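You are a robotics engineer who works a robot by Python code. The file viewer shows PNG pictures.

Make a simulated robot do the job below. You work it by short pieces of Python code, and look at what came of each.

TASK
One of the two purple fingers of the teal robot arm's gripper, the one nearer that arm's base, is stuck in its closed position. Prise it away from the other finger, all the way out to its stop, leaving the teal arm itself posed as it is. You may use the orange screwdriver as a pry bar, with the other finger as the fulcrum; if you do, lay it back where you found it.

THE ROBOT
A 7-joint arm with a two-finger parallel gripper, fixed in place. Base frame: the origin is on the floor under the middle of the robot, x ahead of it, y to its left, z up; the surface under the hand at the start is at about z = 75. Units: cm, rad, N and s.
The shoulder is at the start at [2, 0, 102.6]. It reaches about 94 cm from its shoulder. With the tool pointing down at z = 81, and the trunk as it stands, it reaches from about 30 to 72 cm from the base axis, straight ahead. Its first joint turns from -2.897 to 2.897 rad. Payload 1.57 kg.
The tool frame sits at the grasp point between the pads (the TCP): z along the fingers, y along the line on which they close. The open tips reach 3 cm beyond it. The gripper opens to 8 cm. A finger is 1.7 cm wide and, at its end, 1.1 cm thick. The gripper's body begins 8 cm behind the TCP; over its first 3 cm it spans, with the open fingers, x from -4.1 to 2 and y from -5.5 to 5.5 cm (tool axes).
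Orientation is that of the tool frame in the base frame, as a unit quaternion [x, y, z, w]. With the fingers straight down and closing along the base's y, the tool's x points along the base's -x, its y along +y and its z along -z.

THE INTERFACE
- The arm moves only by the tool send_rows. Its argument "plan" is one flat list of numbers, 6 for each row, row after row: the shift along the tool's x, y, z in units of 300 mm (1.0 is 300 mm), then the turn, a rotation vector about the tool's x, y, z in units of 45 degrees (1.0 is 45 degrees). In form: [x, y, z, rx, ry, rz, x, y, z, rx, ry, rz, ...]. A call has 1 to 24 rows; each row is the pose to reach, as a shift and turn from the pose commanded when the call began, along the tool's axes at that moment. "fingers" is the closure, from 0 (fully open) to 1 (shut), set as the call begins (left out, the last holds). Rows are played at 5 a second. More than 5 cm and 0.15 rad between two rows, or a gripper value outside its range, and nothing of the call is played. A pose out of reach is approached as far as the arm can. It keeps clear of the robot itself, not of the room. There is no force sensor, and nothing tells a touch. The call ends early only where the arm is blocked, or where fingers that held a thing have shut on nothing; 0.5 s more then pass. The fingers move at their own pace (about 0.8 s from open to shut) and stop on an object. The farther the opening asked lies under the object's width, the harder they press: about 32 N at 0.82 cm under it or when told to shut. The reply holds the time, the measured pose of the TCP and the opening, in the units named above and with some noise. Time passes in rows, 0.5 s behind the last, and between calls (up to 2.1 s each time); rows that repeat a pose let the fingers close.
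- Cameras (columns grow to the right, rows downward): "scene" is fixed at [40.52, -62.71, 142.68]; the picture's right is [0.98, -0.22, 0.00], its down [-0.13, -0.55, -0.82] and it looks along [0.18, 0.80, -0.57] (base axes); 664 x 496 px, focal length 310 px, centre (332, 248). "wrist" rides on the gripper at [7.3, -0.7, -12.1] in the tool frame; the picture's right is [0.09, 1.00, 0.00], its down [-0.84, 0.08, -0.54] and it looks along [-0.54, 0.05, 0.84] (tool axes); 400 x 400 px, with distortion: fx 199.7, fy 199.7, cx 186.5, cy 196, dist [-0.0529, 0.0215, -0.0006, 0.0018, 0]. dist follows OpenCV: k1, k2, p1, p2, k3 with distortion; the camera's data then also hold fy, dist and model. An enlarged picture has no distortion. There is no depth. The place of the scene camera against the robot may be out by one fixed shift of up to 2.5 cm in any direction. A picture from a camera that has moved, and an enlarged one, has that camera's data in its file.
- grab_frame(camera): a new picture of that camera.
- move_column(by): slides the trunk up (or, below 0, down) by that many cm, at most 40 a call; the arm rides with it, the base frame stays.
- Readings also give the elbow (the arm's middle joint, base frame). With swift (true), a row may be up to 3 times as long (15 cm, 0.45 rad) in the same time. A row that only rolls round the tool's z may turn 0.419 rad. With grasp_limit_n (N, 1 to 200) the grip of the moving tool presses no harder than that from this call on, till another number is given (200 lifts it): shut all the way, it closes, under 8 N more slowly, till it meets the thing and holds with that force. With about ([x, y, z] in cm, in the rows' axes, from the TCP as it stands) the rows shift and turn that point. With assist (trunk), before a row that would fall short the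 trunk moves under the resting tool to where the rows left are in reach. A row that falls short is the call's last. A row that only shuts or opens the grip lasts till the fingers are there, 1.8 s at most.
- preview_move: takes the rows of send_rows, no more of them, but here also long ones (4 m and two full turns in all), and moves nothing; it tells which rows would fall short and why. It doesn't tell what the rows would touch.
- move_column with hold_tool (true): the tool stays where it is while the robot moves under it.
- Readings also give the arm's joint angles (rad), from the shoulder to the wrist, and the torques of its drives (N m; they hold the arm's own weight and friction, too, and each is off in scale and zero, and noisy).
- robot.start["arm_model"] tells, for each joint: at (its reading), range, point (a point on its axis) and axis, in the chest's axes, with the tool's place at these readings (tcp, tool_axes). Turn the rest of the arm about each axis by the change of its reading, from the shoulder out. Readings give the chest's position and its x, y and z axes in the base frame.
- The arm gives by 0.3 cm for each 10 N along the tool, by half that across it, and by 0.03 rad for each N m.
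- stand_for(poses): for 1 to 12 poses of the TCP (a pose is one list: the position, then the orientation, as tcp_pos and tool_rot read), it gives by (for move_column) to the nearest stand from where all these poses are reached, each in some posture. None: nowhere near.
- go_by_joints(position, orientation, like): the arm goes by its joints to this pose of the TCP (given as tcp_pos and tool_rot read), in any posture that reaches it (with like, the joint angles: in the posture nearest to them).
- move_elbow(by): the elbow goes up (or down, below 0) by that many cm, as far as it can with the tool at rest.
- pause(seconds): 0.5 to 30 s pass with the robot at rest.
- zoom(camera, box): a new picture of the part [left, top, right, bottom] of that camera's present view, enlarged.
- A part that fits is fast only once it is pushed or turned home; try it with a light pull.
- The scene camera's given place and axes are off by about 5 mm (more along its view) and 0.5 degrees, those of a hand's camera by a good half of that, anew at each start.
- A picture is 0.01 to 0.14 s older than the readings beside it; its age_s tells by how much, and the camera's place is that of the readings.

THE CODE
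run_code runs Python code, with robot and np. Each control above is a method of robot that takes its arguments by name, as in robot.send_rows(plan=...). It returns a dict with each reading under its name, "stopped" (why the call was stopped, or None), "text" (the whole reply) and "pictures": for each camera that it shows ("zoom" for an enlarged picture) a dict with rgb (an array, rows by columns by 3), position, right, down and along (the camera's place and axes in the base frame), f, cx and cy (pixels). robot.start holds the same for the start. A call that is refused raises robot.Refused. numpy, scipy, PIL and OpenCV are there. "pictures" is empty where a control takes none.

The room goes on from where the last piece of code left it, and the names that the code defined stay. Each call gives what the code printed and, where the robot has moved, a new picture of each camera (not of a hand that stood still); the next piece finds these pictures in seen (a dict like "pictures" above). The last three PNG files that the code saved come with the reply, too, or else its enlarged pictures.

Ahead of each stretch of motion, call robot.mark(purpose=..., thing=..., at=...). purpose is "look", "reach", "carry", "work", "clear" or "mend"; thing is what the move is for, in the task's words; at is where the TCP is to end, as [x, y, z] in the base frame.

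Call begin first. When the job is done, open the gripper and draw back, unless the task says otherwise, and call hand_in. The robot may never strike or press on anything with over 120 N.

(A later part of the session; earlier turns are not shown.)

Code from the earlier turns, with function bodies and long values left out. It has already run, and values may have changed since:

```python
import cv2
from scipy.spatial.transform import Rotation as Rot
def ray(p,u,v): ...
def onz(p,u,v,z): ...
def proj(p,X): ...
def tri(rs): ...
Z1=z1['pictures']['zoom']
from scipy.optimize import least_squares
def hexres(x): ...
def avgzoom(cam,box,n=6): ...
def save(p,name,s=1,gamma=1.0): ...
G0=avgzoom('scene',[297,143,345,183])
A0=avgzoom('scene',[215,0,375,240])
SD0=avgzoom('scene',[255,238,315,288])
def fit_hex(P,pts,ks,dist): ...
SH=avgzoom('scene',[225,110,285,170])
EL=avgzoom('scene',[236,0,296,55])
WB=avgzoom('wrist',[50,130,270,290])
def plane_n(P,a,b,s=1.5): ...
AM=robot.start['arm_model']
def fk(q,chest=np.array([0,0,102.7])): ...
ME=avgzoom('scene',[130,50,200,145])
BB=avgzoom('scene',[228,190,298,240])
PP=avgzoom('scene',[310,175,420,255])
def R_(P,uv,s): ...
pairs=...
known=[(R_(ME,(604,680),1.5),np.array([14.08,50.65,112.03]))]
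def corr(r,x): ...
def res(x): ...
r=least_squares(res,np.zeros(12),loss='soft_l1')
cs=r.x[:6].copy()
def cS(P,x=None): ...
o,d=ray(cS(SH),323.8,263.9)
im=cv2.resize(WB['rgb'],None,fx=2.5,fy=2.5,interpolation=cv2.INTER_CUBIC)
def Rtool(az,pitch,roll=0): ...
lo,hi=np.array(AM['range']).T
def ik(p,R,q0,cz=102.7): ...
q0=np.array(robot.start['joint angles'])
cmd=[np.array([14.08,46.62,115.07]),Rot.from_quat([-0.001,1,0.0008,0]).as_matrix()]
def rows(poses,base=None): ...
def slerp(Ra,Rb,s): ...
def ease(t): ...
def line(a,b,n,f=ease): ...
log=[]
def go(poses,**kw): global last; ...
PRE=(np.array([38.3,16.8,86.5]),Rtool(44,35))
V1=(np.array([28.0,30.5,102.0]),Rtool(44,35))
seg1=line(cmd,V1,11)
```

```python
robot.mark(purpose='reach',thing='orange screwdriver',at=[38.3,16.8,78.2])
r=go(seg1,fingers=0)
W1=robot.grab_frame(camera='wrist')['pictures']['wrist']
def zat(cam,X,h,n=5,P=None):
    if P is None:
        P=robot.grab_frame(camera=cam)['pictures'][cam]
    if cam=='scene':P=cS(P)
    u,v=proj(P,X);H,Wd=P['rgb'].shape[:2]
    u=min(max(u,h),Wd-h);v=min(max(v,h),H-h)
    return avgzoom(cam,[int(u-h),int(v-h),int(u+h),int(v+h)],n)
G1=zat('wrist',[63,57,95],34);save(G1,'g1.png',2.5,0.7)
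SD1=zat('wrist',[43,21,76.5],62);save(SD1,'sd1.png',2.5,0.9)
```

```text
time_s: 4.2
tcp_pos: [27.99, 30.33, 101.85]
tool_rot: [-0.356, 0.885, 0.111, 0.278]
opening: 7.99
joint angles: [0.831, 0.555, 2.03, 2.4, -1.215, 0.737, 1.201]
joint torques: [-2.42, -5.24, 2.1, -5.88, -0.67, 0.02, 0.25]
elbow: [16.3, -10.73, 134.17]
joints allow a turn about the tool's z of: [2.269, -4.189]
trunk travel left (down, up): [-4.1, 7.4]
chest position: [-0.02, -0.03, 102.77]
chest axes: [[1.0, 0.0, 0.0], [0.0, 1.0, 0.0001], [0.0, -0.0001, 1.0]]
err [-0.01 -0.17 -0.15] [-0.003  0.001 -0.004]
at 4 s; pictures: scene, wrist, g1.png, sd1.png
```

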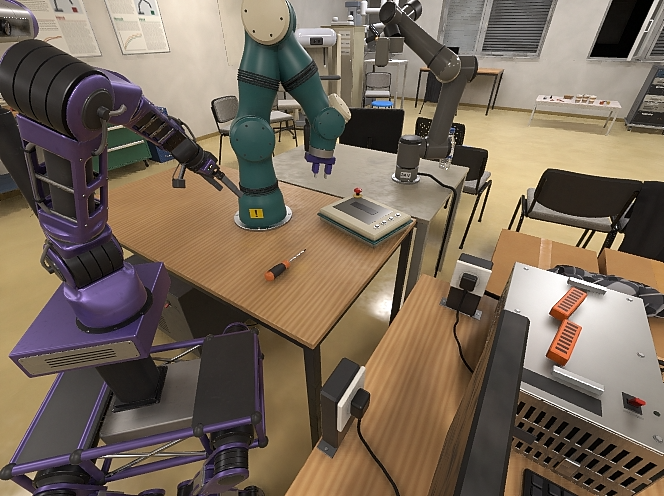

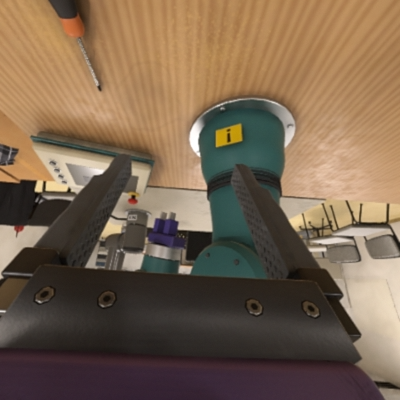

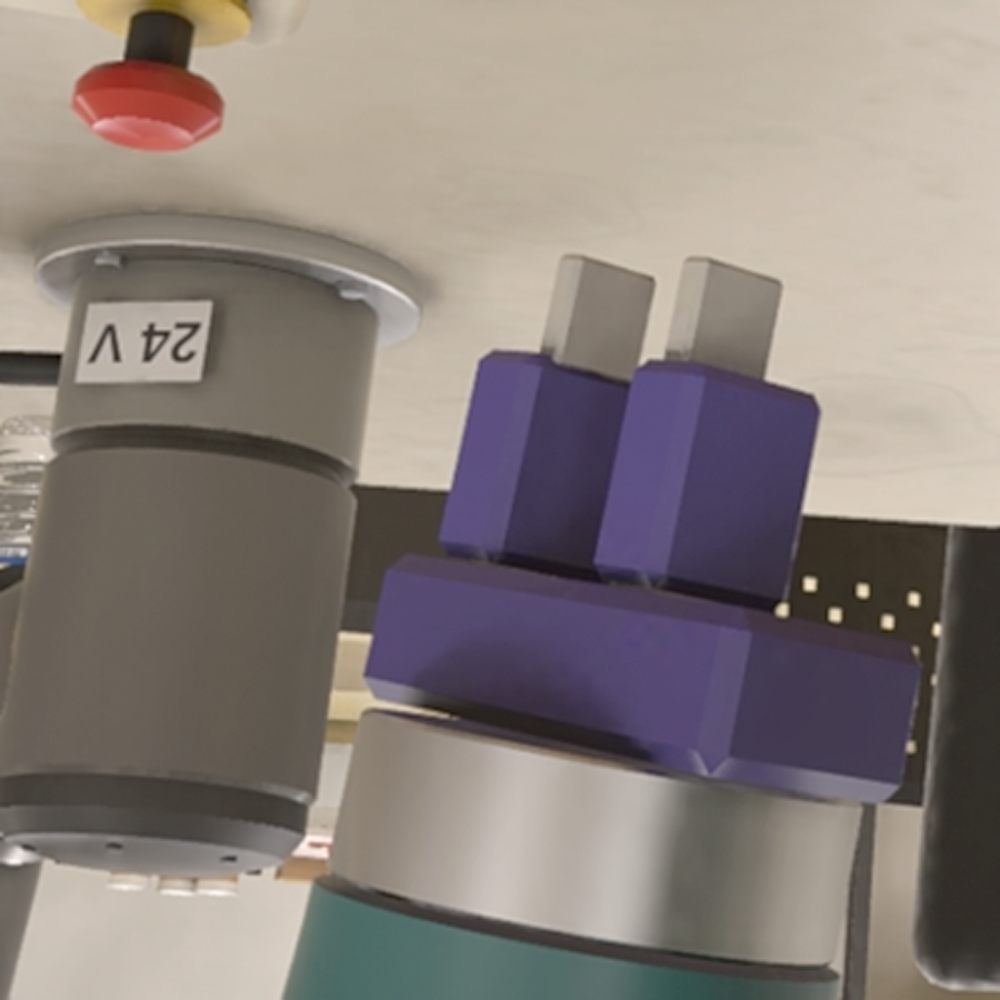

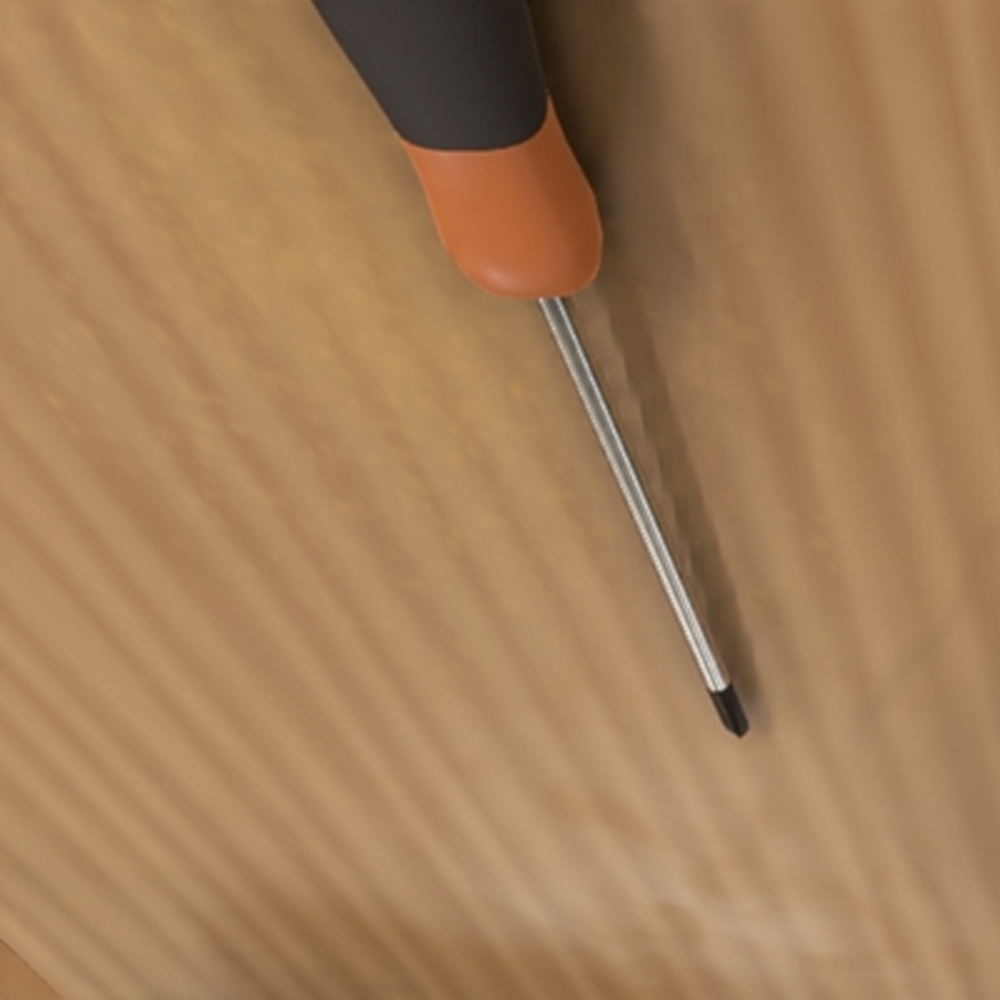

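```python
B1=avgzoom('wrist',[185,85,301,201]);save(B1,'b1.png',2.5,0.9)
P1=avgzoom('wrist',[25,100,161,236]);save(P1,'p1.png',2.5,0.9)
M1=zat('scene',[25,27,104],40);save(M1,'m1.png',1.5,0.6)
S1=avgzoom('wrist',[125,185,285,345])
```

```text
at 4 s; pictures: b1.png, p1.png, m1.png
```

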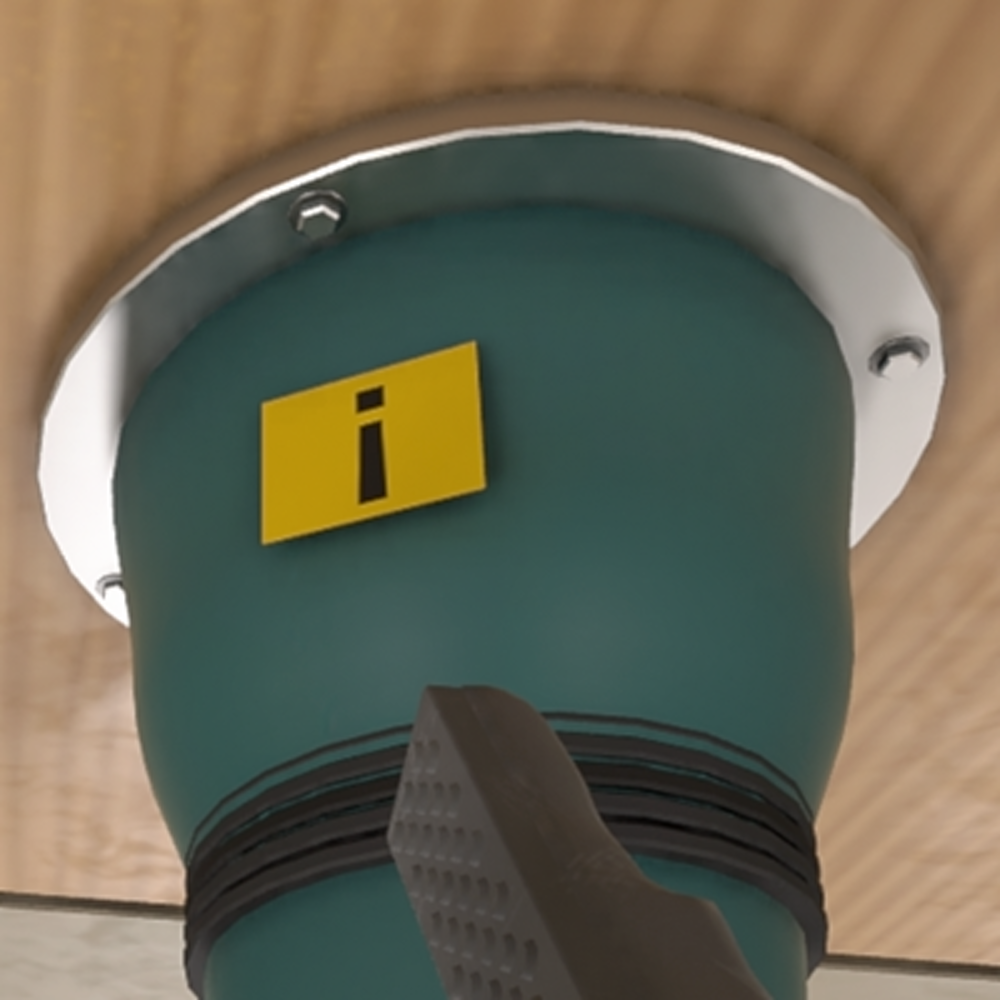

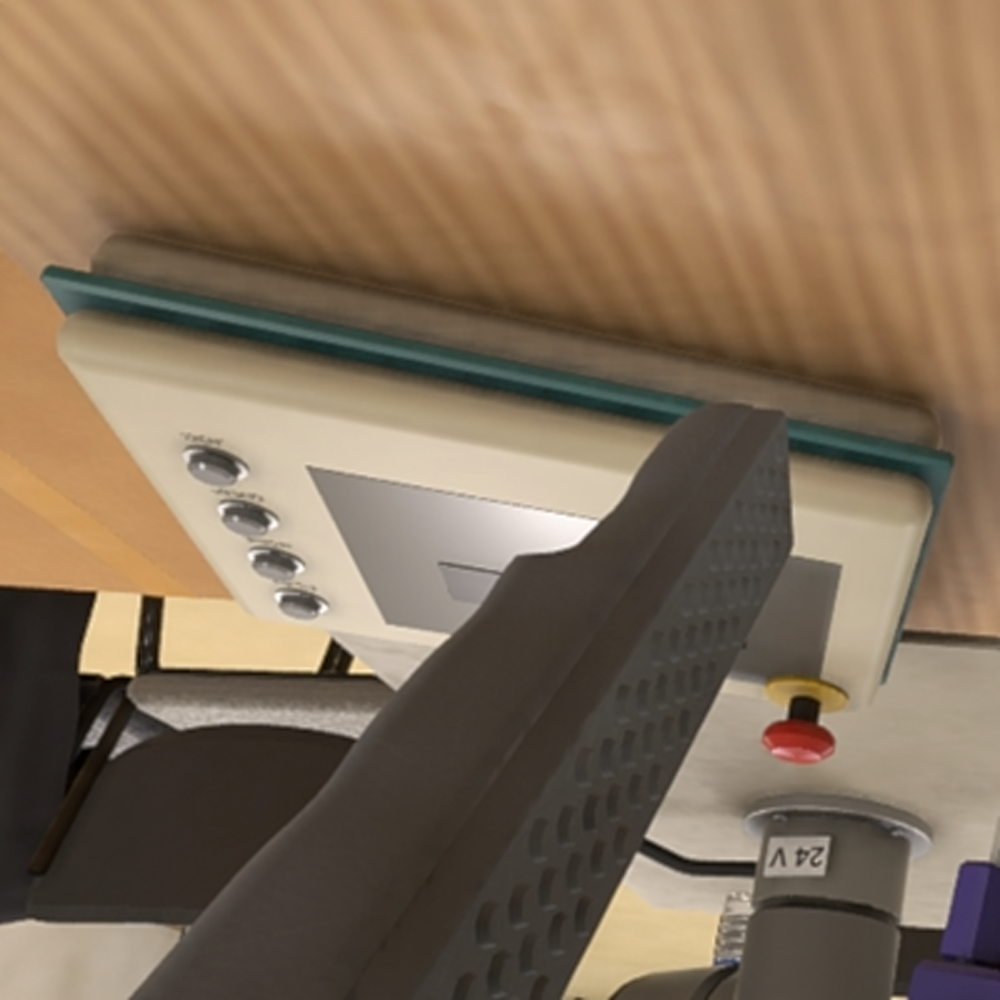

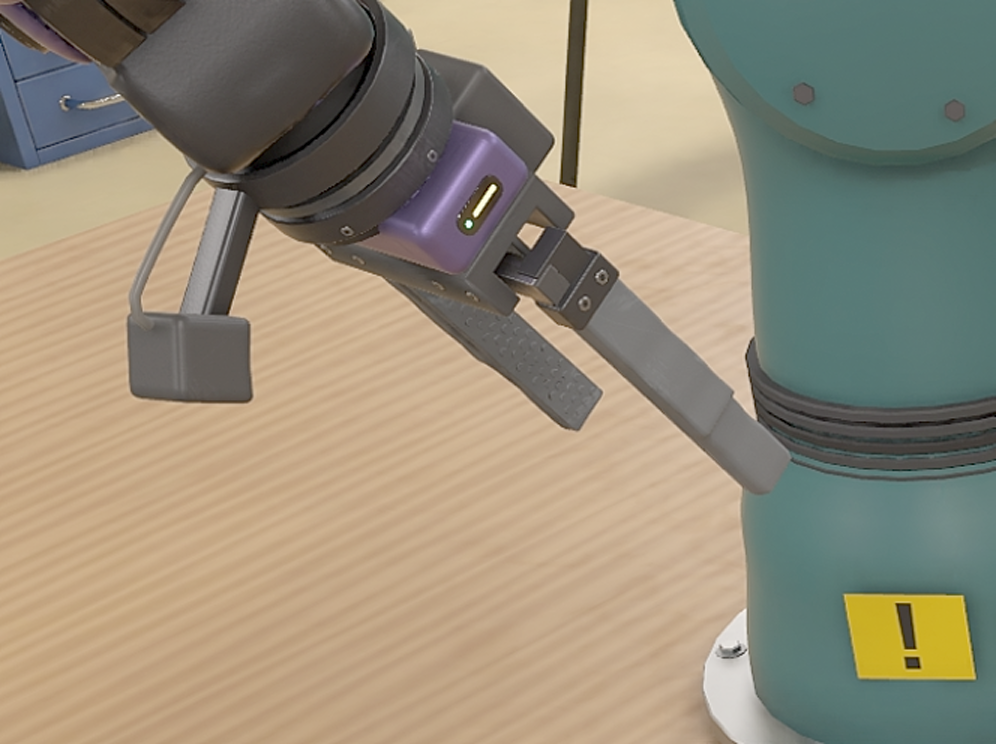

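```python
# obs: name -> list of (pic, viewid, u, v)   viewid 's' scene, else wrist view index
def O(P,vid,u,v): 
    s=1.5 if vid=='s' else 2.5
    return (P,vid,u/s,v/s)
obs={
'b1':[O(BB,'s',443,547),O(WB,0,599,374),O(B1,1,319,224)],
'b2':[O(BB,'s',127,363),O(WB,0,828,263),O(B1,1,902,367)],
'b3':[O(BB,'s',874,347),O(B1,1,114,597)],
'tip':[O(SD0,'s',808,170),O(WB,0,346,535),O(SD1,1,741,737)],
'tipb':[O(SD0,'s',774,194),O(WB,0,332,526),O(SD1,1,719,686)],
'hole':[O(SD0,'s',255,505),O(WB,0,106,378)],
'l1':[O(BB,'s',324,413),O(WB,0,640,371),O(B1,1,476,342)],
'l2':[O(BB,'s',486,287),O(WB,0,615,461),O(B1,1,263,545)],
'l3':[O(BB,'s',303,285),O(B1,1,485,488)],
'l4':[O(BB,'s',504,416),O(B1,1,262,403)],
'p1':[O(PP,'s',63,359),O(WB,0,611,653),O(P1,1,952,464)],
'p2':[O(PP,'s',581,637),O(P1,1,42,279)],
's1':[O(PP,'s',533,459),O(P1,1,306,465)],
's2':[O(PP,'s',756,341),O(P1,1,386,624)],
's3':[O(PP,'s',201,297),O(P1,1,841,564),O(WB,0,602,738)],
'gt1':[O(G0,'s',389,655),O(G1,1,709,259)],
'gt2':[O(G0,'s',573,669),O(G1,1,582,256)],
}
r1=last
def tp(r,x): return np.array(r['tcp_pos'])+Rot.from_quat(r['tool_rot']).apply(x)
kn=[(O(ME,'s',604,680),tp(robot.start,[0,4,3])),(O(M1,'s',591,411),tp(r1,[0,4,3]))]
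def cW(P,m=None,e=np.zeros(6)):
    m=cw if m is None else m
    Q=dict(P);A=np.c_[P['right'],P['down'],P['along']]
    Q['position']=P['position']+A@m[:3]+e[:3]
    A=Rot.from_rotvec(e[3:]).as_matrix()@A@Rot.from_rotvec(m[3:]).as_matrix()
    Q['right'],Q['down'],Q['along']=A.T
    return Q
def BA(nv):
    global cs,cw,ev,PT
    names=list(obs)
    X0=[tri([ray(o[0],o[2],o[3]) for o in obs[n]])[0] for n in names]
    def cam(o,x): return cS(o[0],x[:6]) if o[1]=='s' else cW(o[0],x[6:12],x[12+6*o[1]:18+6*o[1]])
    def res(x):
        out=[];X=x[12+6*nv:].reshape(-1,3)
        for n,p in zip(names,X):
            for o in obs[n]: out+=list((proj(cam(o,x),p)-o[2:])/max(1.0,o[0]['f']*0.0005))
        for o,p in kn: out+=list((proj(cam(o,x),p)-o[2:])/3)
        return np.r_[out,x[:3]/1.5,x[3:6]/0.007,x[6:9]/0.25,x[9:12]/0.004,x[12:12+6*nv]/np.tile([.04]*3+[.0015]*3,nv)]
    r=least_squares(res,np.r_[np.zeros(12+6*nv),np.ravel(X0)],loss='soft_l1',x_scale='jac')
    cs=r.x[:6];cw=r.x[6:12];ev=r.x[12:12+6*nv].reshape(-1,6);PT=dict(zip(names,r.x[12+6*nv:].reshape(-1,3)))
    sd=np.sqrt(np.diag(np.linalg.inv(r.jac.T@r.jac)))[12+6*nv:].reshape(-1,3)
    print(cs,cw,ev,r.cost,np.abs(r.fun).max())
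    for n,s in zip(names,sd):print(n,PT[n],s)
BA(2)
```

```text
[ 0.162 -0.002 -2.261 -0.003  0.003  0.005] [-0.027  0.12   0.27  -0.005 -0.001  0.   ] [[ 0.012  0.002  0.009  0.    -0.002  0.   ]
 [ 0.002 -0.001 -0.014 -0.001  0.001 -0.   ]] 12.15170715874168 3.4372753494266703
b1 [35.163 47.126 76.602] [0.175 0.291 0.331]
b2 [26.231 60.201 76.564] [0.18  0.31  0.345]
b3 [48.191 55.863 76.777] [0.219 0.36  0.395]
tip [51.224 29.317 75.628] [0.246 0.301 0.345]
tipb [50.236 28.31  75.719] [0.243 0.3   0.342]
hole [37.497 16.015 78.159] [0.232 0.354 0.328]
l1 [32.475 49.327 80.038] [0.163 0.279 0.298]
l2 [37.382 48.204 83.972] [0.162 0.289 0.285]
l3 [32.493 49.376 83.993] [0.157 0.31  0.286]
l4 [37.349 48.056 80.034] [0.171 0.303 0.317]
p1 [59.098 49.862 78.456] [0.273 0.332 0.389]
p2 [74.983 23.267 78.394] [0.403 0.352 0.395]
s1 [75.811 32.46  81.015] [0.4   0.349 0.393]
s2 [88.696 40.155 81.021] [0.502 0.396 0.454]
s3 [65.556 49.655 81.023] [0.315 0.348 0.392]
gt1 [60.34  58.985 90.246] [0.284 0.381 0.347]
gt2 [64.603 59.284 89.384] [0.314 0.391 0.365]
at 4 s; pictures: none, as the robot has not moved
```

```python
PN=['X','Y','Z','yaw','tilt','roll','W','D','H','cp','x1i','x2i','w','d','L','c']
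def Tf(g): return np.array([g['X'],g['Y'],g['Z']]),Rot.from_euler('ZYX',[g['yaw'],g['tilt'],g['roll']]).as_matrix()
def edges(g):
    W,D,H,cp,x1i,x2i,w,d,L,c=[g[k] for k in PN[6:]];x1o=x1i-w;x2o=x2i+w
    V=lambda x,y:((x,y,-L+c),(x,y,-c));VP=lambda x,y:((x,y,cp),(x,y,H-cp))
    return [
    ('G1',V(x2o-c,-d),(477,365),(440,545)),('G1',V(x2i+c,-d),(521,370),(487,548)),('G1',V(x2i,-d+c),(541,372),(506,548)),
    ('G1',V(x1i-c,-d),(632,378),(594,565)),('G1',V(x1o+c,-d),(683,378),(645,570)),('G1',V(x1o,-d+c),(705,378),(666,572)),('G1',V(x1o+c,d),(820,410),(783,598)),
    ('G1',VP(W-cp,-D),(385,573),(364,675)),('G1',VP(-W+cp,-D),(720,620),(692,750)),('G1',VP(-W,-D+cp),(750,630),(725,757)),('G1',VP(-W+cp,D),(920,665),(900,785)),
    ('G1',((W-cp,-D,cp),(-W+cp,-D,cp)),(390,572),(720,620)),('G1',((W-cp,-D,H-cp),(-W+cp,-D,H-cp)),(366,677),(692,750)),
    ('G1',((-W,-D+cp,H-cp),(-W,D-cp,H-cp)),(725,757),(895,784)),
    ('G1',((x1o,-d+c,-L+c),(x1o,d-c,-L+c)),(705,378),(815,410)),
    ('G0',V(x1i,-d+c),(476,392),(449,556)),('G0',V(x2o,-d+c),(712,410),(682,578)),('G0',V(x1o,d-c),(341,370),(323,502)),('G0',V(x2i,d-c),(579,392),(557,522)),
    ('G0',VP(W,-D+cp),(776,292),(758,386)),('G0',VP(-W,D-cp),(202,182),(189,274)),('G0',VP(-W,-D+cp),(246,236),(233,336)),
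    ('G0',((W-cp,-D+cp,0),(-W+cp,-D+cp,0)),(255,357),(736,403)),
    ('G0',((x1o+c,-d+c,-L),(x1i-c,-d+c,-L)),(368,563),(432,569)),('G0',((x2i+c,-d+c,-L),(x2o-c,-d+c,-L)),(605,584),(668,589)),
    ]
def pics(): return {'G1':(cW(G1,cw,ev[1]),2.5),'G0':(cS(G0),1.5)}
def fitg(x0):
    PC=pics()
    def res(x):
        g=dict(zip(PN,x));t,R=Tf(g);out=[]
        for k,e,a,b in edges(g):
            P,s=PC[k];A,B=[proj(P,t+R@np.array(p))*s for p in e];n=np.array([A[1]-B[1],B[0]-A[0]]);n/=np.linalg.norm(n)
            out+=[(np.array(a)-A)@n,(np.array(b)-A)@n]
        return np.array(out)/2
    r=least_squares(res,x0,loss='soft_l1');print(r.cost,np.round(r.fun*2,1));return dict(zip(PN,r.x))
g=fitg([63.5,60,96,0.06,0.19,0,6,2.6,2.8,.4,-.3,2.8,2.1,1.7,4.4,.25]);print({k:round(v,3) for k,v in g.items()})
def drawg(P,s,g,name,gamma=0.7,extra=[]):
    im=cv2.resize((255*(P['rgb']/255.)**gamma).astype(np.uint8),None,fx=s,fy=s,interpolation=cv2.INTER_CUBIC);t,R=Tf(g)
    for k,e,a,b in edges(g):
        A,B=[proj(P,t+R@np.array(p))*s for p in e];cv2.line(im,tuple(np.int32(A)),tuple(np.int32(B)),(255,255,0),1,cv2.LINE_AA)
    for e in extra:
        A,B=[proj(P,p)*s for p in e];cv2.line(im,tuple(np.int32(A)),tuple(np.int32(B)),(255,0,0),1,cv2.LINE_AA)
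    save(im,name)
for k,(P,s) in pics().items(): drawg(P,s,g,k+'o.png')
```

```text
7.27243443285964 [ 1.5 -0.4  0.5 -3.3  0.2 -1.9  0.7  0.6  0.2 -0.1 -0.1  0.5 -1.1  0.4
  0.9 -0.5 -0.5  2.3 -0.8 -0.   0.7 -0.6  0.5 -6.  -1.5  0.   0.8  0.3
 -0.4  2.   0.1 -0.2 -1.3 -0.3 -1.5  0.4  1.4  1.7  0.  -0.3  0.  -0.4
 -0.5  0.6  1.1  1.  -0.4  0.3  0.8  0.6]
{'X': np.float64(62.605), 'Y': np.float64(60.174), 'Z': np.float64(96.613), 'yaw': np.float64(0.072), 'tilt': np.float64(0.196), 'roll': np.float64(-0.017), 'W': np.float64(5.997), 'D': np.float64(2.517), 'H': np.float64(3.005), 'cp': np.float64(0.397), 'x1i': np.float64(-0.209), 'x2i': np.float64(3.093), 'w': np.float64(2.208), 'd': np.float64(1.756), 'L': np.float64(4.505), 'c': np.float64(0.294)}
at 4 s; pictures: G1o.png, G0o.png
```

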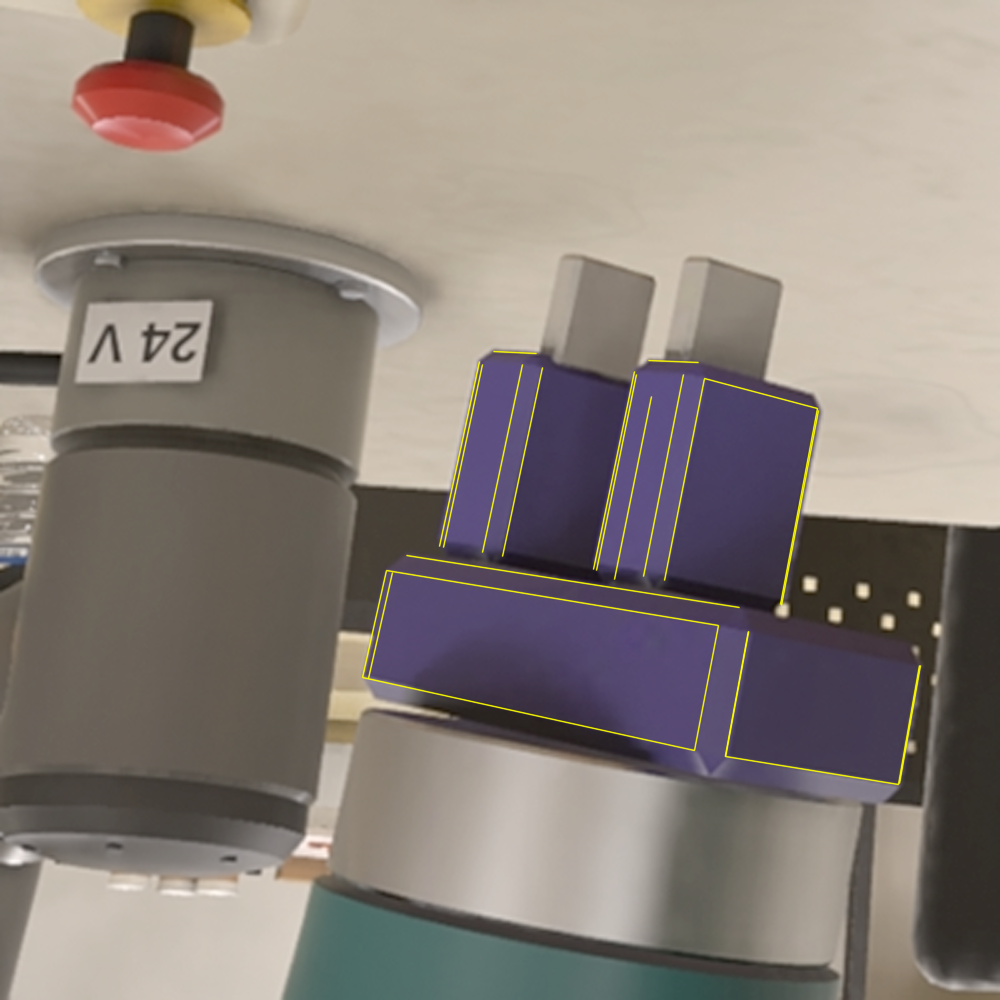

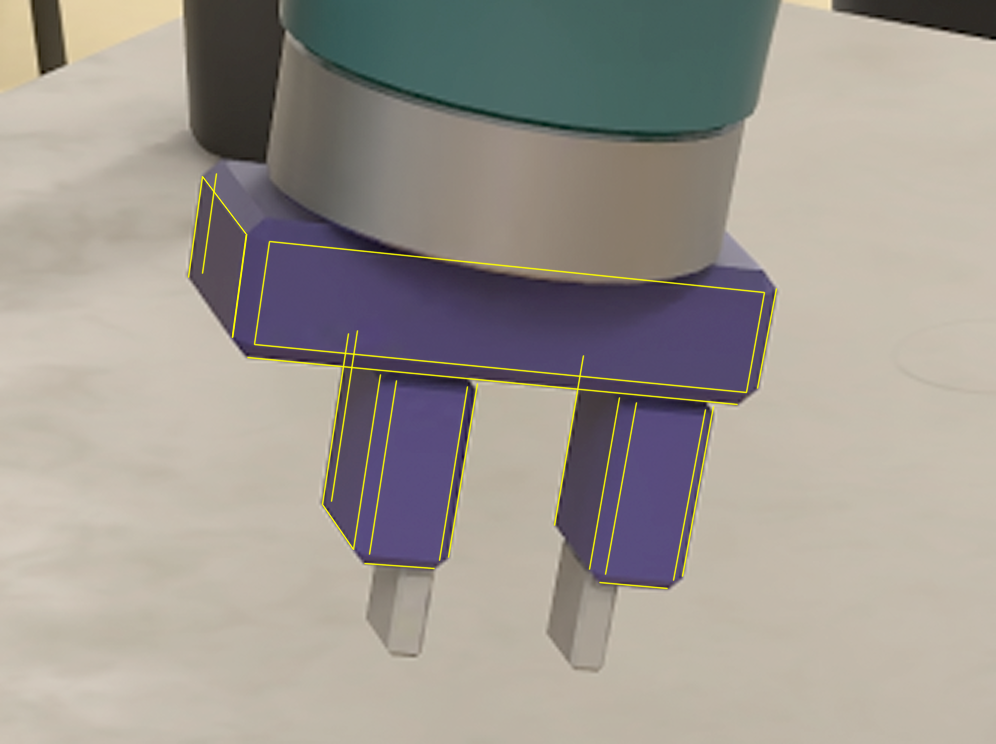

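```python
def axis_from(views):
    ns=[];cs_=[]
    for P,s,a,b in views:
        n=plane_n(P,a,b,s);ns.append(n);cs_.append(n@P['position'])
    d=np.linalg.svd(np.array(ns))[2][-1]
    p=np.linalg.lstsq(np.array(ns+[d]),np.array(cs_+[0]),rcond=None)[0]
    return p,d
def on_axis(p,d,P,uv,s):
    o,e=ray(P,uv[0]/s,uv[1]/s);n=np.cross(d,e);n/=np.linalg.norm(n)
    t=np.linalg.solve(np.c_[d,-e,n],o-p);return t[0],t[2]
A_=cS(SD0);B_=cW(SD1,cw,ev[1]);C_=cW(WB,cw,ev[0])
p,d=axis_from([(A_,1.5,(556,352),(774,194)),(B_,2.5,(550,299),(719,686))]);d*=np.sign(d[0])
tip0=p+d*((PT['tip']-p)@d);d0=d;print(tip0,d,np.degrees(np.arctan2(d[1],d[0])),np.degrees(np.arcsin(d[2])))
for uv in [(312,0),(399,135),(440,240),(470,280),(527,0),(549,95),(596,205),(600,265),(538,299),(562,297)]: print(uv,np.round(on_axis(tip0,d,B_,uv,2.5),2))
for uv in [(192,535),(233,496),(290,452),(330,425),(385,395),(443,373),(490,335),(300,638),(338,610),(400,565),(460,518),(510,460),(562,422),(255,505)]: print(uv,np.round(on_axis(tip0,d,A_,uv,1.5),2))
for uv in [(95,357),(106,378),(137,355),(100,392),(172,381),(137,415)]: print(uv,np.round(on_axis(tip0,d,C_,uv,2.5),2))
print(tip0-d*16,PT['hole']-(tip0+d*((PT['hole']-tip0)@d)))
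save(S1,'s1.png',2.5,0.7)
```

```text
[51.221 29.32  75.639] [ 0.708  0.704 -0.06 ] 44.82119547689258 -3.460459087097915
(312, 0) [-14.47  -1.5 ]
(399, 135) [-12.65  -1.19]
(440, 240) [-11.13  -1.34]
(470, 280) [-10.45  -1.16]
(527, 0) [-13.98   1.57]
(549, 95) [-12.75   1.34]
(596, 205) [-11.12   1.41]
(600, 265) [-10.21   1.08]
(538, 299) [-9.9 -0.2]
(562, 297) [-9.85  0.22]
(192, 535) [-20.39   1.38]
(233, 496) [-18.99   1.56]
(290, 452) [-17.14   1.63]
(330, 425) [-15.87   1.61]
(385, 395) [-14.2    1.45]
(443, 373) [-12.55   1.1 ]
(490, 335) [-10.86   1.19]
(300, 638) [-19.77  -1.73]
(338, 610) [-18.57  -1.74]
(400, 565) [-16.59  -1.76]
(460, 518) [-14.55  -1.73]
(510, 460) [-12.49  -1.36]
(562, 422) [-10.68  -1.37]
(255, 505) [-18.67   1.13]
(95, 357) [-20.5   -0.01]
(106, 378) [-19.21  -0.68]
(137, 355) [-18.8    1.62]
(100, 392) [-18.91  -1.6 ]
(172, 381) [-16.18   1.6 ]
(137, 415) [-16.37  -1.46]
[39.893 18.063 76.604] [-0.109  0.226  1.359]
at 4 s; pictures: s1.png
```

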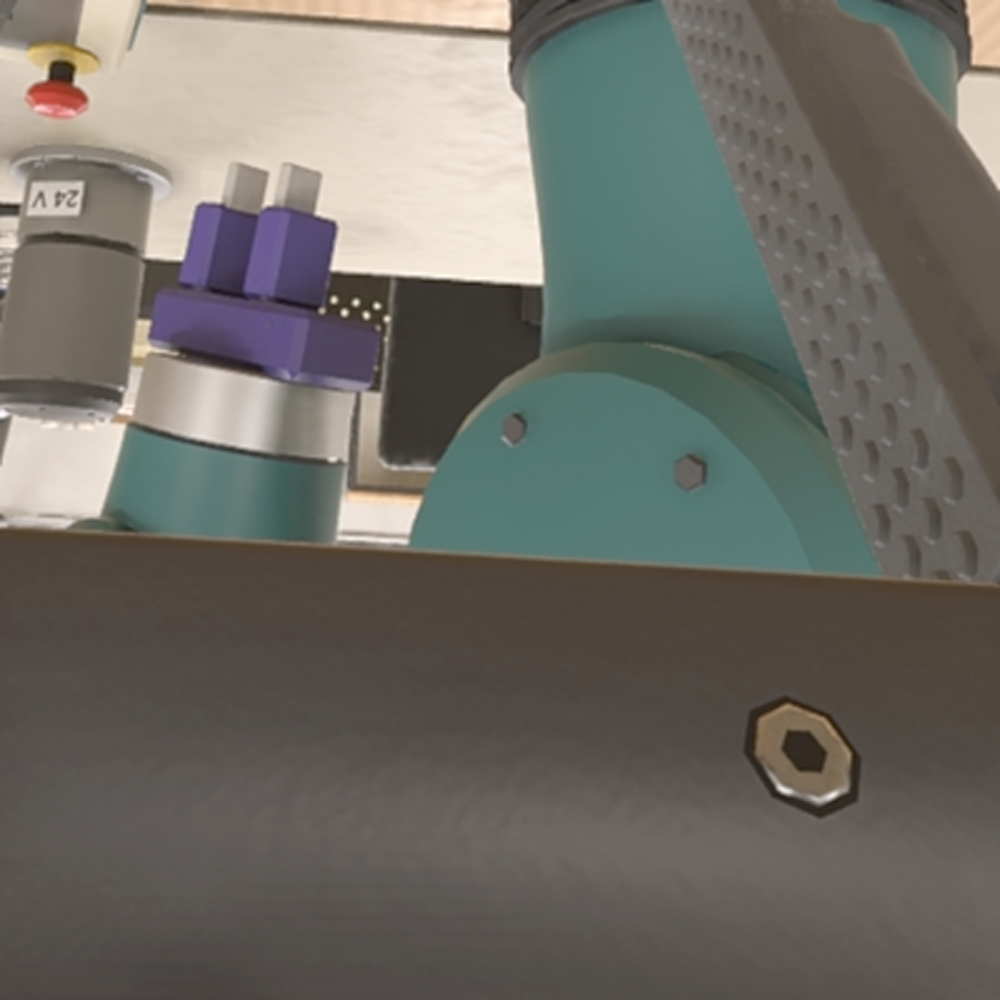

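```python
S1c=cW(S1,cw,ev[1])
print(tri([R_(S1c,(511,429),2.5),R_(cS(SH),(575,581),1.5)]),tri([R_(S1c,(687,473),2.5),R_(cS(SH),(373,559),1.5)]))
def ony(P,uv,s,y):
    o,d=R_(P,uv,s);return o+d*(y-o[1])/d[1]
print('elbow cap',ony(cS(EL),(309,134),1,50),'band',ony(cS(A0),(320,235),1.5,57),ony(cS(A0),(450,268),1.5,57),'fore',ony(cS(A0),(510,235),1.5,59.5),'wristcap',ony(cS(Z1),(371,92),1,53))
def capd(P,a,b,r):
    a=np.array(a,float);b=np.array(b,float);t=np.clip((P-a)@(b-a)/((b-a)@(b-a)),0,1);return np.linalg.norm(P-a-t[:,None]*(b-a),axis=1)-r
def cyld(P,a,b,r):
    a=np.array(a,float);b=np.array(b,float);L=np.linalg.norm(b-a);u=(b-a)/L;t=(P-a)@u;rr=np.linalg.norm(P-a-t[:,None]*u,axis=1)-r;h=np.abs(t-L/2)-L/2
    return np.minimum(np.maximum(rr,h),0)+np.hypot(np.maximum(rr,0),np.maximum(h,0))
def teal(P):
    t,R=Tf(g)
    return dict(col=cyld(P,(37.3,58.1,75),(37.3,58.1,109),8),sh=cyld(P,(38,49,109),(36.7,67,109),7.9),up=capd(P,(37.3,57,109),(42.5,57,139),7.5),
      fore=capd(P,(42.5,58.5,139),(65,60.3,110),6.8),wr=cyld(P,(65.7,52.5,110),(64.6,68,110),6.3),fl=cyld(P,t+R[:,2]*3,t+R[:,2]*14,5.5),palm=capd(P,t+R@[-4.5,0,1.5],t+R@[4.5,0,1.5],3.2))
HP=np.array([(x,y,z) for x in(-1,1) for y in(-3.4,3.4) for z in(-8,-4,0,3)]+[(x,y,z) for x in(-4.1,-1,2) for y in(-5,-2.5,0,2.5,5) for z in(-8,-10,-12)])
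def clear(p,R,q=None):
    P=HP@R.T+p;rad=np.zeros(len(P))
    E=[p+R@[0,0,z] for z in(-14,-17,-20,-22.5)]+[p+R@[8.3,-.7,-13.3]];er=[4.2,4.8,4.8,4.8,2.5]
    if q is not None:
        J=fk(q)[2];E+=[J[5]+(J[4]-J[5])*s for s in(.2,.4,.6,.8,1)];er+=[5]*5
    P=np.r_[P,E];rad=np.r_[rad,er]
    return {k:round(float((v-rad).min()),1) for k,v in teal(P).items()}
t,Rg=Tf(g)
qn=np.array(last['joint angles'])
for pit in [25,35]:
  for roll in [0,15,25,35]:
    for th,sh in [(30,1.45),(62,0)]:
        Rl=Rtool(90-th,pit+3.5,roll);e=np.array([np.sin(np.radians(th)),np.cos(np.radians(th)),0])
        pl=np.array([sh,0,-2.3])-e*12-Rl[:,2]*1.7
        p=t+Rg@pl;R=Rg@Rl;q,er=ik(p,R,np.array([-.5,.7,.3,1.3,-.3,.5,.1]))
        print(pit,roll,th,p,R[:,2],q,round(er,2),clear(p,R,q))
```

```text
(array([ 39.646,  48.826, 104.118]), [0.011071768242651644, 0.011071768242660497]) (array([ 34.201,  48.458, 105.282]), [0.0256575138453209, 0.025657513845330437])
elbow cap [ 45.568  50.    144.422] band [ 35.485  57.    128.626] [ 48.802  57.    125.105] fore [ 55.956  59.5   127.882] wristcap [ 66.007  53.    112.585]
25 0 30 [58.431 48.74  96.975] [ 0.033  0.401 -0.915] [-0.476  1.096  0.503  0.595 -0.15   1.213 -0.391] 0.0 {'col': 11.3, 'sh': 8.3, 'up': 11.7, 'fore': 6.1, 'wr': 3.3, 'fl': 6.8, 'palm': 5.7}
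25 0 62 [51.833 53.359 98.129] [ 0.226  0.226 -0.948] [-0.719  0.926  0.258  0.825 -0.253  1.089  0.382] 0.0 {'col': 0.7, 'sh': -1.4, 'up': -0.8, 'fore': 2.4, 'wr': 4.9, 'fl': 7.5, 'palm': 4.8}
25 15 30 [58.763 48.569 96.863] [-0.163  0.502 -0.849] [-0.497  1.302  0.583  0.203 -0.032  1.48  -0.382] 0.57 {'col': 11.1, 'sh': 10.4, 'up': 14.1, 'fore': 5.8, 'wr': 2.8, 'fl': 6.3, 'palm': 5.3}
25 15 62 [52.027 53.03  98.049] [ 0.112  0.419 -0.901] [-0.564  0.889  0.389  0.957 -0.085  0.943  0.34 ] 0.0 {'col': 3.0, 'sh': 0.9, 'up': 3.1, 'fore': 4.3, 'wr': 5.3, 'fl': 7.2, 'palm': 4.4}
25 25 30 [58.963 48.459 96.736] [-0.28   0.567 -0.775] [-0.453  1.333  0.638  0.202  0.06   1.502 -0.347] 1.45 {'col': 11.2, 'sh': 12.0, 'up': 15.3, 'fore': 5.9, 'wr': 3.2, 'fl': 6.1, 'palm': 5.1}
25 25 62 [52.138 52.82  97.943] [ 0.046  0.543 -0.838] [-0.452  0.888  0.493  1.036  0.028  0.853  0.29 ] 0.0 {'col': 4.4, 'sh': 1.9, 'up': 4.6, 'fore': 5.0, 'wr': 5.3, 'fl': 7.0, 'palm': 4.1}
25 35 30 [59.137 48.356 96.572] [-0.383  0.627 -0.679] [-0.415  1.369  0.69   0.202  0.153  1.522 -0.305] 2.21 {'col': 11.3, 'sh': 13.2, 'up': 15.1, 'fore': 6.3, 'wr': 4.2, 'fl': 5.9, 'palm': 4.9}
25 35 62 [52.231 52.625 97.798] [-0.009  0.658 -0.753] [-0.334  0.912  0.616  1.108  0.133  0.77   0.226] 0.0 {'col': 4.9, 'sh': 3.0, 'up': 6.0, 'fore': 5.8, 'wr': 5.0, 'fl': 6.7, 'palm': 3.8}
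35 0 30 [58.295 48.513 96.842] [ 0.113  0.535 -0.837] [-0.325  0.967  0.611  0.965 -0.132  0.861 -0.411] 0.0 {'col': 11.3, 'sh': 8.3, 'up': 11.8, 'fore': 7.9, 'wr': 5.0, 'fl': 7.1, 'palm': 5.5}
35 0 62 [51.597 53.223 98.013] [ 0.365  0.306 -0.88 ] [-0.738  0.787  0.192  1.122 -0.296  0.766  0.47 ] 0.0 {'col': -0.3, 'sh': -3.3, 'up': -0.8, 'fore': 6.3, 'wr': 6.6, 'fl': 7.9, 'palm': 4.6}
35 15 30 [58.591 48.36  96.742] [-0.061  0.625 -0.779] [-0.289  1.09   0.687  0.787  0.004  1.042 -0.413] 0.0 {'col': 11.1, 'sh': 10.2, 'up': 14.0, 'fore': 7.5, 'wr': 4.6, 'fl': 6.5, 'palm': 5.1}
35 15 62 [51.769 52.93  97.942] [ 0.263  0.478 -0.838] [-0.573  0.768  0.338  1.213 -0.107  0.633  0.4  ] 0.0 {'col': 2.0, 'sh': -1.2, 'up': 2.1, 'fore': 6.5, 'wr': 7.0, 'fl': 7.3, 'palm': 4.1}
35 25 30 [58.768 48.262 96.63 ] [-0.165  0.682 -0.712] [-0.285  1.181  0.729  0.65   0.083  1.165 -0.388] 0.0 {'col': 11.2, 'sh': 11.5, 'up': 15.3, 'fore': 7.6, 'wr': 4.8, 'fl': 6.1, 'palm': 4.9}
35 25 62 [51.868 52.743 97.848] [ 0.205  0.588 -0.782] [-0.444  0.781  0.468  1.271  0.013  0.55   0.334] 0.0 {'col': 3.3, 'sh': 0.4, 'up': 3.6, 'fore': 6.7, 'wr': 7.0, 'fl': 6.9, 'palm': 3.9}
35 35 30 [58.923 48.171 96.484] [-0.257  0.736 -0.626] [-0.301  1.284  0.769  0.484  0.154  1.297 -0.341] 0.0 {'col': 11.3, 'sh': 12.9, 'up': 15.2, 'fore': 8.0, 'wr': 5.7, 'fl': 5.7, 'palm': 4.8}
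35 35 62 [51.951 52.569 97.719] [ 0.156  0.69  -0.706] [-0.301  0.822  0.629  1.326  0.109  0.471  0.266] 0.0 {'col': 4.6, 'sh': 1.3, 'up': 4.9, 'fore': 7.2, 'wr': 6.7, 'fl': 6.5, 'palm': 3.7}
at 4 s; pictures: none, as the robot has not moved
```

```python
def clear2(p,R,q=None,cz=102.7):
    P=HP@R.T+p;rad=np.zeros(len(P));nm=['fing']*16+['body']*(len(P)-16)
    E=[p+R@[0,0,z] for z in(-14,-17,-20,-22.5)]+[p+R@[8.3,-.7,-13.3]];er=[4.2,4.8,4.8,4.8,2.5];nm+=['w14','w17','w20','w22','cam']
    if q is not None:
        J=fk(q,np.array([0,0,cz]))[2];E+=[J[5]+(J[4]-J[5])*s for s in(.2,.4,.6,.8,1)];er+=[5]*5;nm+=['fa']*5
    P=np.r_[P,E];rad=np.r_[rad,er]
    L=sorted([(round(float((v-rad).min()),1),k,nm[int((v-rad).argmin())]) for k,v in teal(P).items()])
    return L[:2]
for pit in [25,30,35,38]:
  for up in [0,12]:
    for roll in [15,30,45,60]:
        out=[]
        for th,P1_ in [(35,(-.0,-1.85)),(60,(-3.2,-1.95))]:
            e=np.array([np.sin(np.radians(th)),np.cos(np.radians(th)),0]);U=Rot.from_rotvec(np.cross(e,[0,0,1])*np.radians(up)).as_matrix()
            Rl=U@Rtool(90-th,pit+3.5,roll);e=U@e
            pl=np.array([*P1_,-2.3-up*.06])-e*8.2-Rl[:,2]*1.7
            p=t+Rg@pl;R=Rg@Rl;w=p-22.5*R[:,2]
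            out.append((round(np.linalg.norm(w-[2,0,102.7]),1),clear2(p,R)[0]))
        print(pit,up,roll,out)
print([(q4,np.linalg.norm(fk([0,0,0,q4,0,0,0])[2][5]-[2,0,102.7])) for q4 in(.2,.5,.7,.9,2.4,2.56)])
```

```text
25 0 15 [(np.float64(72.1), (1.7, 'wr', 'body')), (np.float64(66.4), (1.3, 'sh', 'body'))]
25 0 30 [(np.float64(73.5), (1.9, 'wr', 'body')), (np.float64(65.0), (3.0, 'sh', 'body'))]
25 0 45 [(np.float64(74.6), (3.0, 'palm', 'fing')), (np.float64(63.7), (3.6, 'palm', 'fing'))]
25 0 60 [(np.float64(75.3), (3.1, 'palm', 'fing')), (np.float64(62.4), (3.5, 'palm', 'fing'))]
25 12 15 [(np.float64(67.1), (4.8, 'palm', 'fing')), (np.float64(61.0), (0.1, 'sh', 'body'))]
25 12 30 [(np.float64(69.1), (4.4, 'palm', 'fing')), (np.float64(60.1), (2.3, 'sh', 'body'))]
25 12 45 [(np.float64(71.1), (4.2, 'palm', 'fing')), (np.float64(59.6), (4.5, 'sh', 'body'))]
25 12 60 [(np.float64(72.9), (4.1, 'palm', 'fing')), (np.float64(59.6), (4.5, 'palm', 'fing'))]
30 0 15 [(np.float64(70.1), (2.6, 'wr', 'body')), (np.float64(64.4), (0.2, 'sh', 'body'))]
30 0 30 [(np.float64(71.5), (2.6, 'wr', 'body')), (np.float64(63.0), (2.1, 'sh', 'body'))]
30 0 45 [(np.float64(72.5), (3.0, 'palm', 'fing')), (np.float64(61.7), (3.5, 'palm', 'fing'))]
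30 0 60 [(np.float64(73.2), (3.1, 'palm', 'fing')), (np.float64(60.5), (3.4, 'palm', 'fing'))]
30 12 15 [(np.float64(65.2), (4.7, 'palm', 'fing')), (np.float64(59.1), (0.3, 'sh', 'body'))]
30 12 30 [(np.float64(67.2), (4.3, 'palm', 'fing')), (np.float64(58.2), (2.0, 'sh', 'body'))]
30 12 45 [(np.float64(69.2), (4.1, 'palm', 'fing')), (np.float64(57.8), (4.1, 'sh', 'body'))]
30 12 60 [(np.float64(70.9), (4.1, 'palm', 'fing')), (np.float64(57.8), (4.5, 'palm', 'fing'))]
35 0 15 [(np.float64(68.1), (3.4, 'palm', 'fing')), (np.float64(62.4), (-0.5, 'sh', 'body'))]
35 0 30 [(np.float64(69.4), (3.1, 'palm', 'fing')), (np.float64(61.1), (1.4, 'sh', 'body'))]
35 0 45 [(np.float64(70.4), (2.9, 'palm', 'fing')), (np.float64(59.8), (3.3, 'sh', 'body'))]
35 0 60 [(np.float64(71.1), (3.1, 'palm', 'fing')), (np.float64(58.7), (3.3, 'palm', 'fing'))]
35 12 15 [(np.float64(63.4), (4.6, 'palm', 'fing')), (np.float64(57.4), (-0.1, 'sh', 'body'))]
35 12 30 [(np.float64(65.3), (4.3, 'palm', 'fing')), (np.float64(56.5), (1.8, 'sh', 'body'))]
35 12 45 [(np.float64(67.2), (4.1, 'palm', 'fing')), (np.float64(56.1), (3.8, 'sh', 'body'))]
35 12 60 [(np.float64(68.9), (4.1, 'palm', 'fing')), (np.float64(56.1), (4.4, 'palm', 'fing'))]
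38 0 15 [(np.float64(66.9), (3.3, 'palm', 'fing')), (np.float64(61.3), (-0.4, 'sh', 'body'))]
38 0 30 [(np.float64(68.2), (3.0, 'palm', 'fing')), (np.float64(60.0), (1.0, 'sh', 'body'))]
38 0 45 [(np.float64(69.2), (2.9, 'palm', 'fing')), (np.float64(58.8), (2.9, 'sh', 'body'))]
38 0 60 [(np.float64(69.8), (3.1, 'palm', 'fing')), (np.float64(57.6), (3.3, 'palm', 'fing'))]
38 12 15 [(np.float64(62.4), (4.6, 'palm', 'fing')), (np.float64(56.4), (0.1, 'sh', 'body'))]
38 12 30 [(np.float64(64.3), (4.2, 'palm', 'fing')), (np.float64(55.5), (1.8, 'sh', 'body'))]
38 12 45 [(np.float64(66.1), (4.1, 'palm', 'fing')), (np.float64(55.1), (3.6, 'sh', 'body'))]
38 12 60 [(np.float64(67.7), (4.1, 'palm', 'fing')), (np.float64(55.1), (4.4, 'palm', 'fing'))]
[(0.2, np.float64(71.36428096646794)), (0.5, np.float64(70.57467171086283)), (0.7, np.float64(69.16534611063169)), (0.9, np.float64(67.06509731172102)), (2.4, np.float64(32.45182485840522)), (2.56, np.float64(27.27171132726124))]
at 4 s; pictures: none, as the robot has not moved
```

```python
RG=Rtool(44.8,35)
Gp=tip0-d0*16.5
GR=Gp-RG[:,2]*1.95;print(Gp,GR)
PRE=(GR+[-0.3,-0.3,7],RG)
r2=go(line(cmd,PRE,9))
W2=robot.grab_frame(camera='wrist')['pictures']['wrist']
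SD2=zat('wrist',tip0-d0*12.5,90);save(SD2,'sd2.png',2.5,0.9)
B2=zat('wrist',[37,50,80],50);save(B2,'b2.png',2.5,0.9)
M2=zat('scene',[41,20,81],36);save(M2,'m2.png',1.5,0.7)
```

```text
[39.539 17.711 76.634] [38.745 16.923 78.232]
time_s: 6.5
tcp_pos: [38.58, 16.61, 85.07]
tool_rot: [-0.363, 0.882, 0.117, 0.278]
opening: 7.99
joint angles: [0.873, 0.848, 1.299, 2.524, -2.107, 0.492, 1.332]
joint torques: [-1.46, -11.2, 3.44, -2.68, -0.58, -0.11, 0.13]
elbow: [22.16, -18.86, 125.77]
joints allow a turn about the tool's z of: [2.269, -5.236]
trunk travel left (down, up): [-4.1, 7.4]
chest position: [0.15, -0.01, 102.55]
chest axes: [[1.0, 0.0, 0.0], [0.0, 1.0, 0.0], [0.0, 0.0, 1.0]]
err [ 0.135 -0.013 -0.162] [0.004 0.002 0.   ]
at 6 s; pictures: scene, wrist, sd2.png, b2.png, m2.png
```

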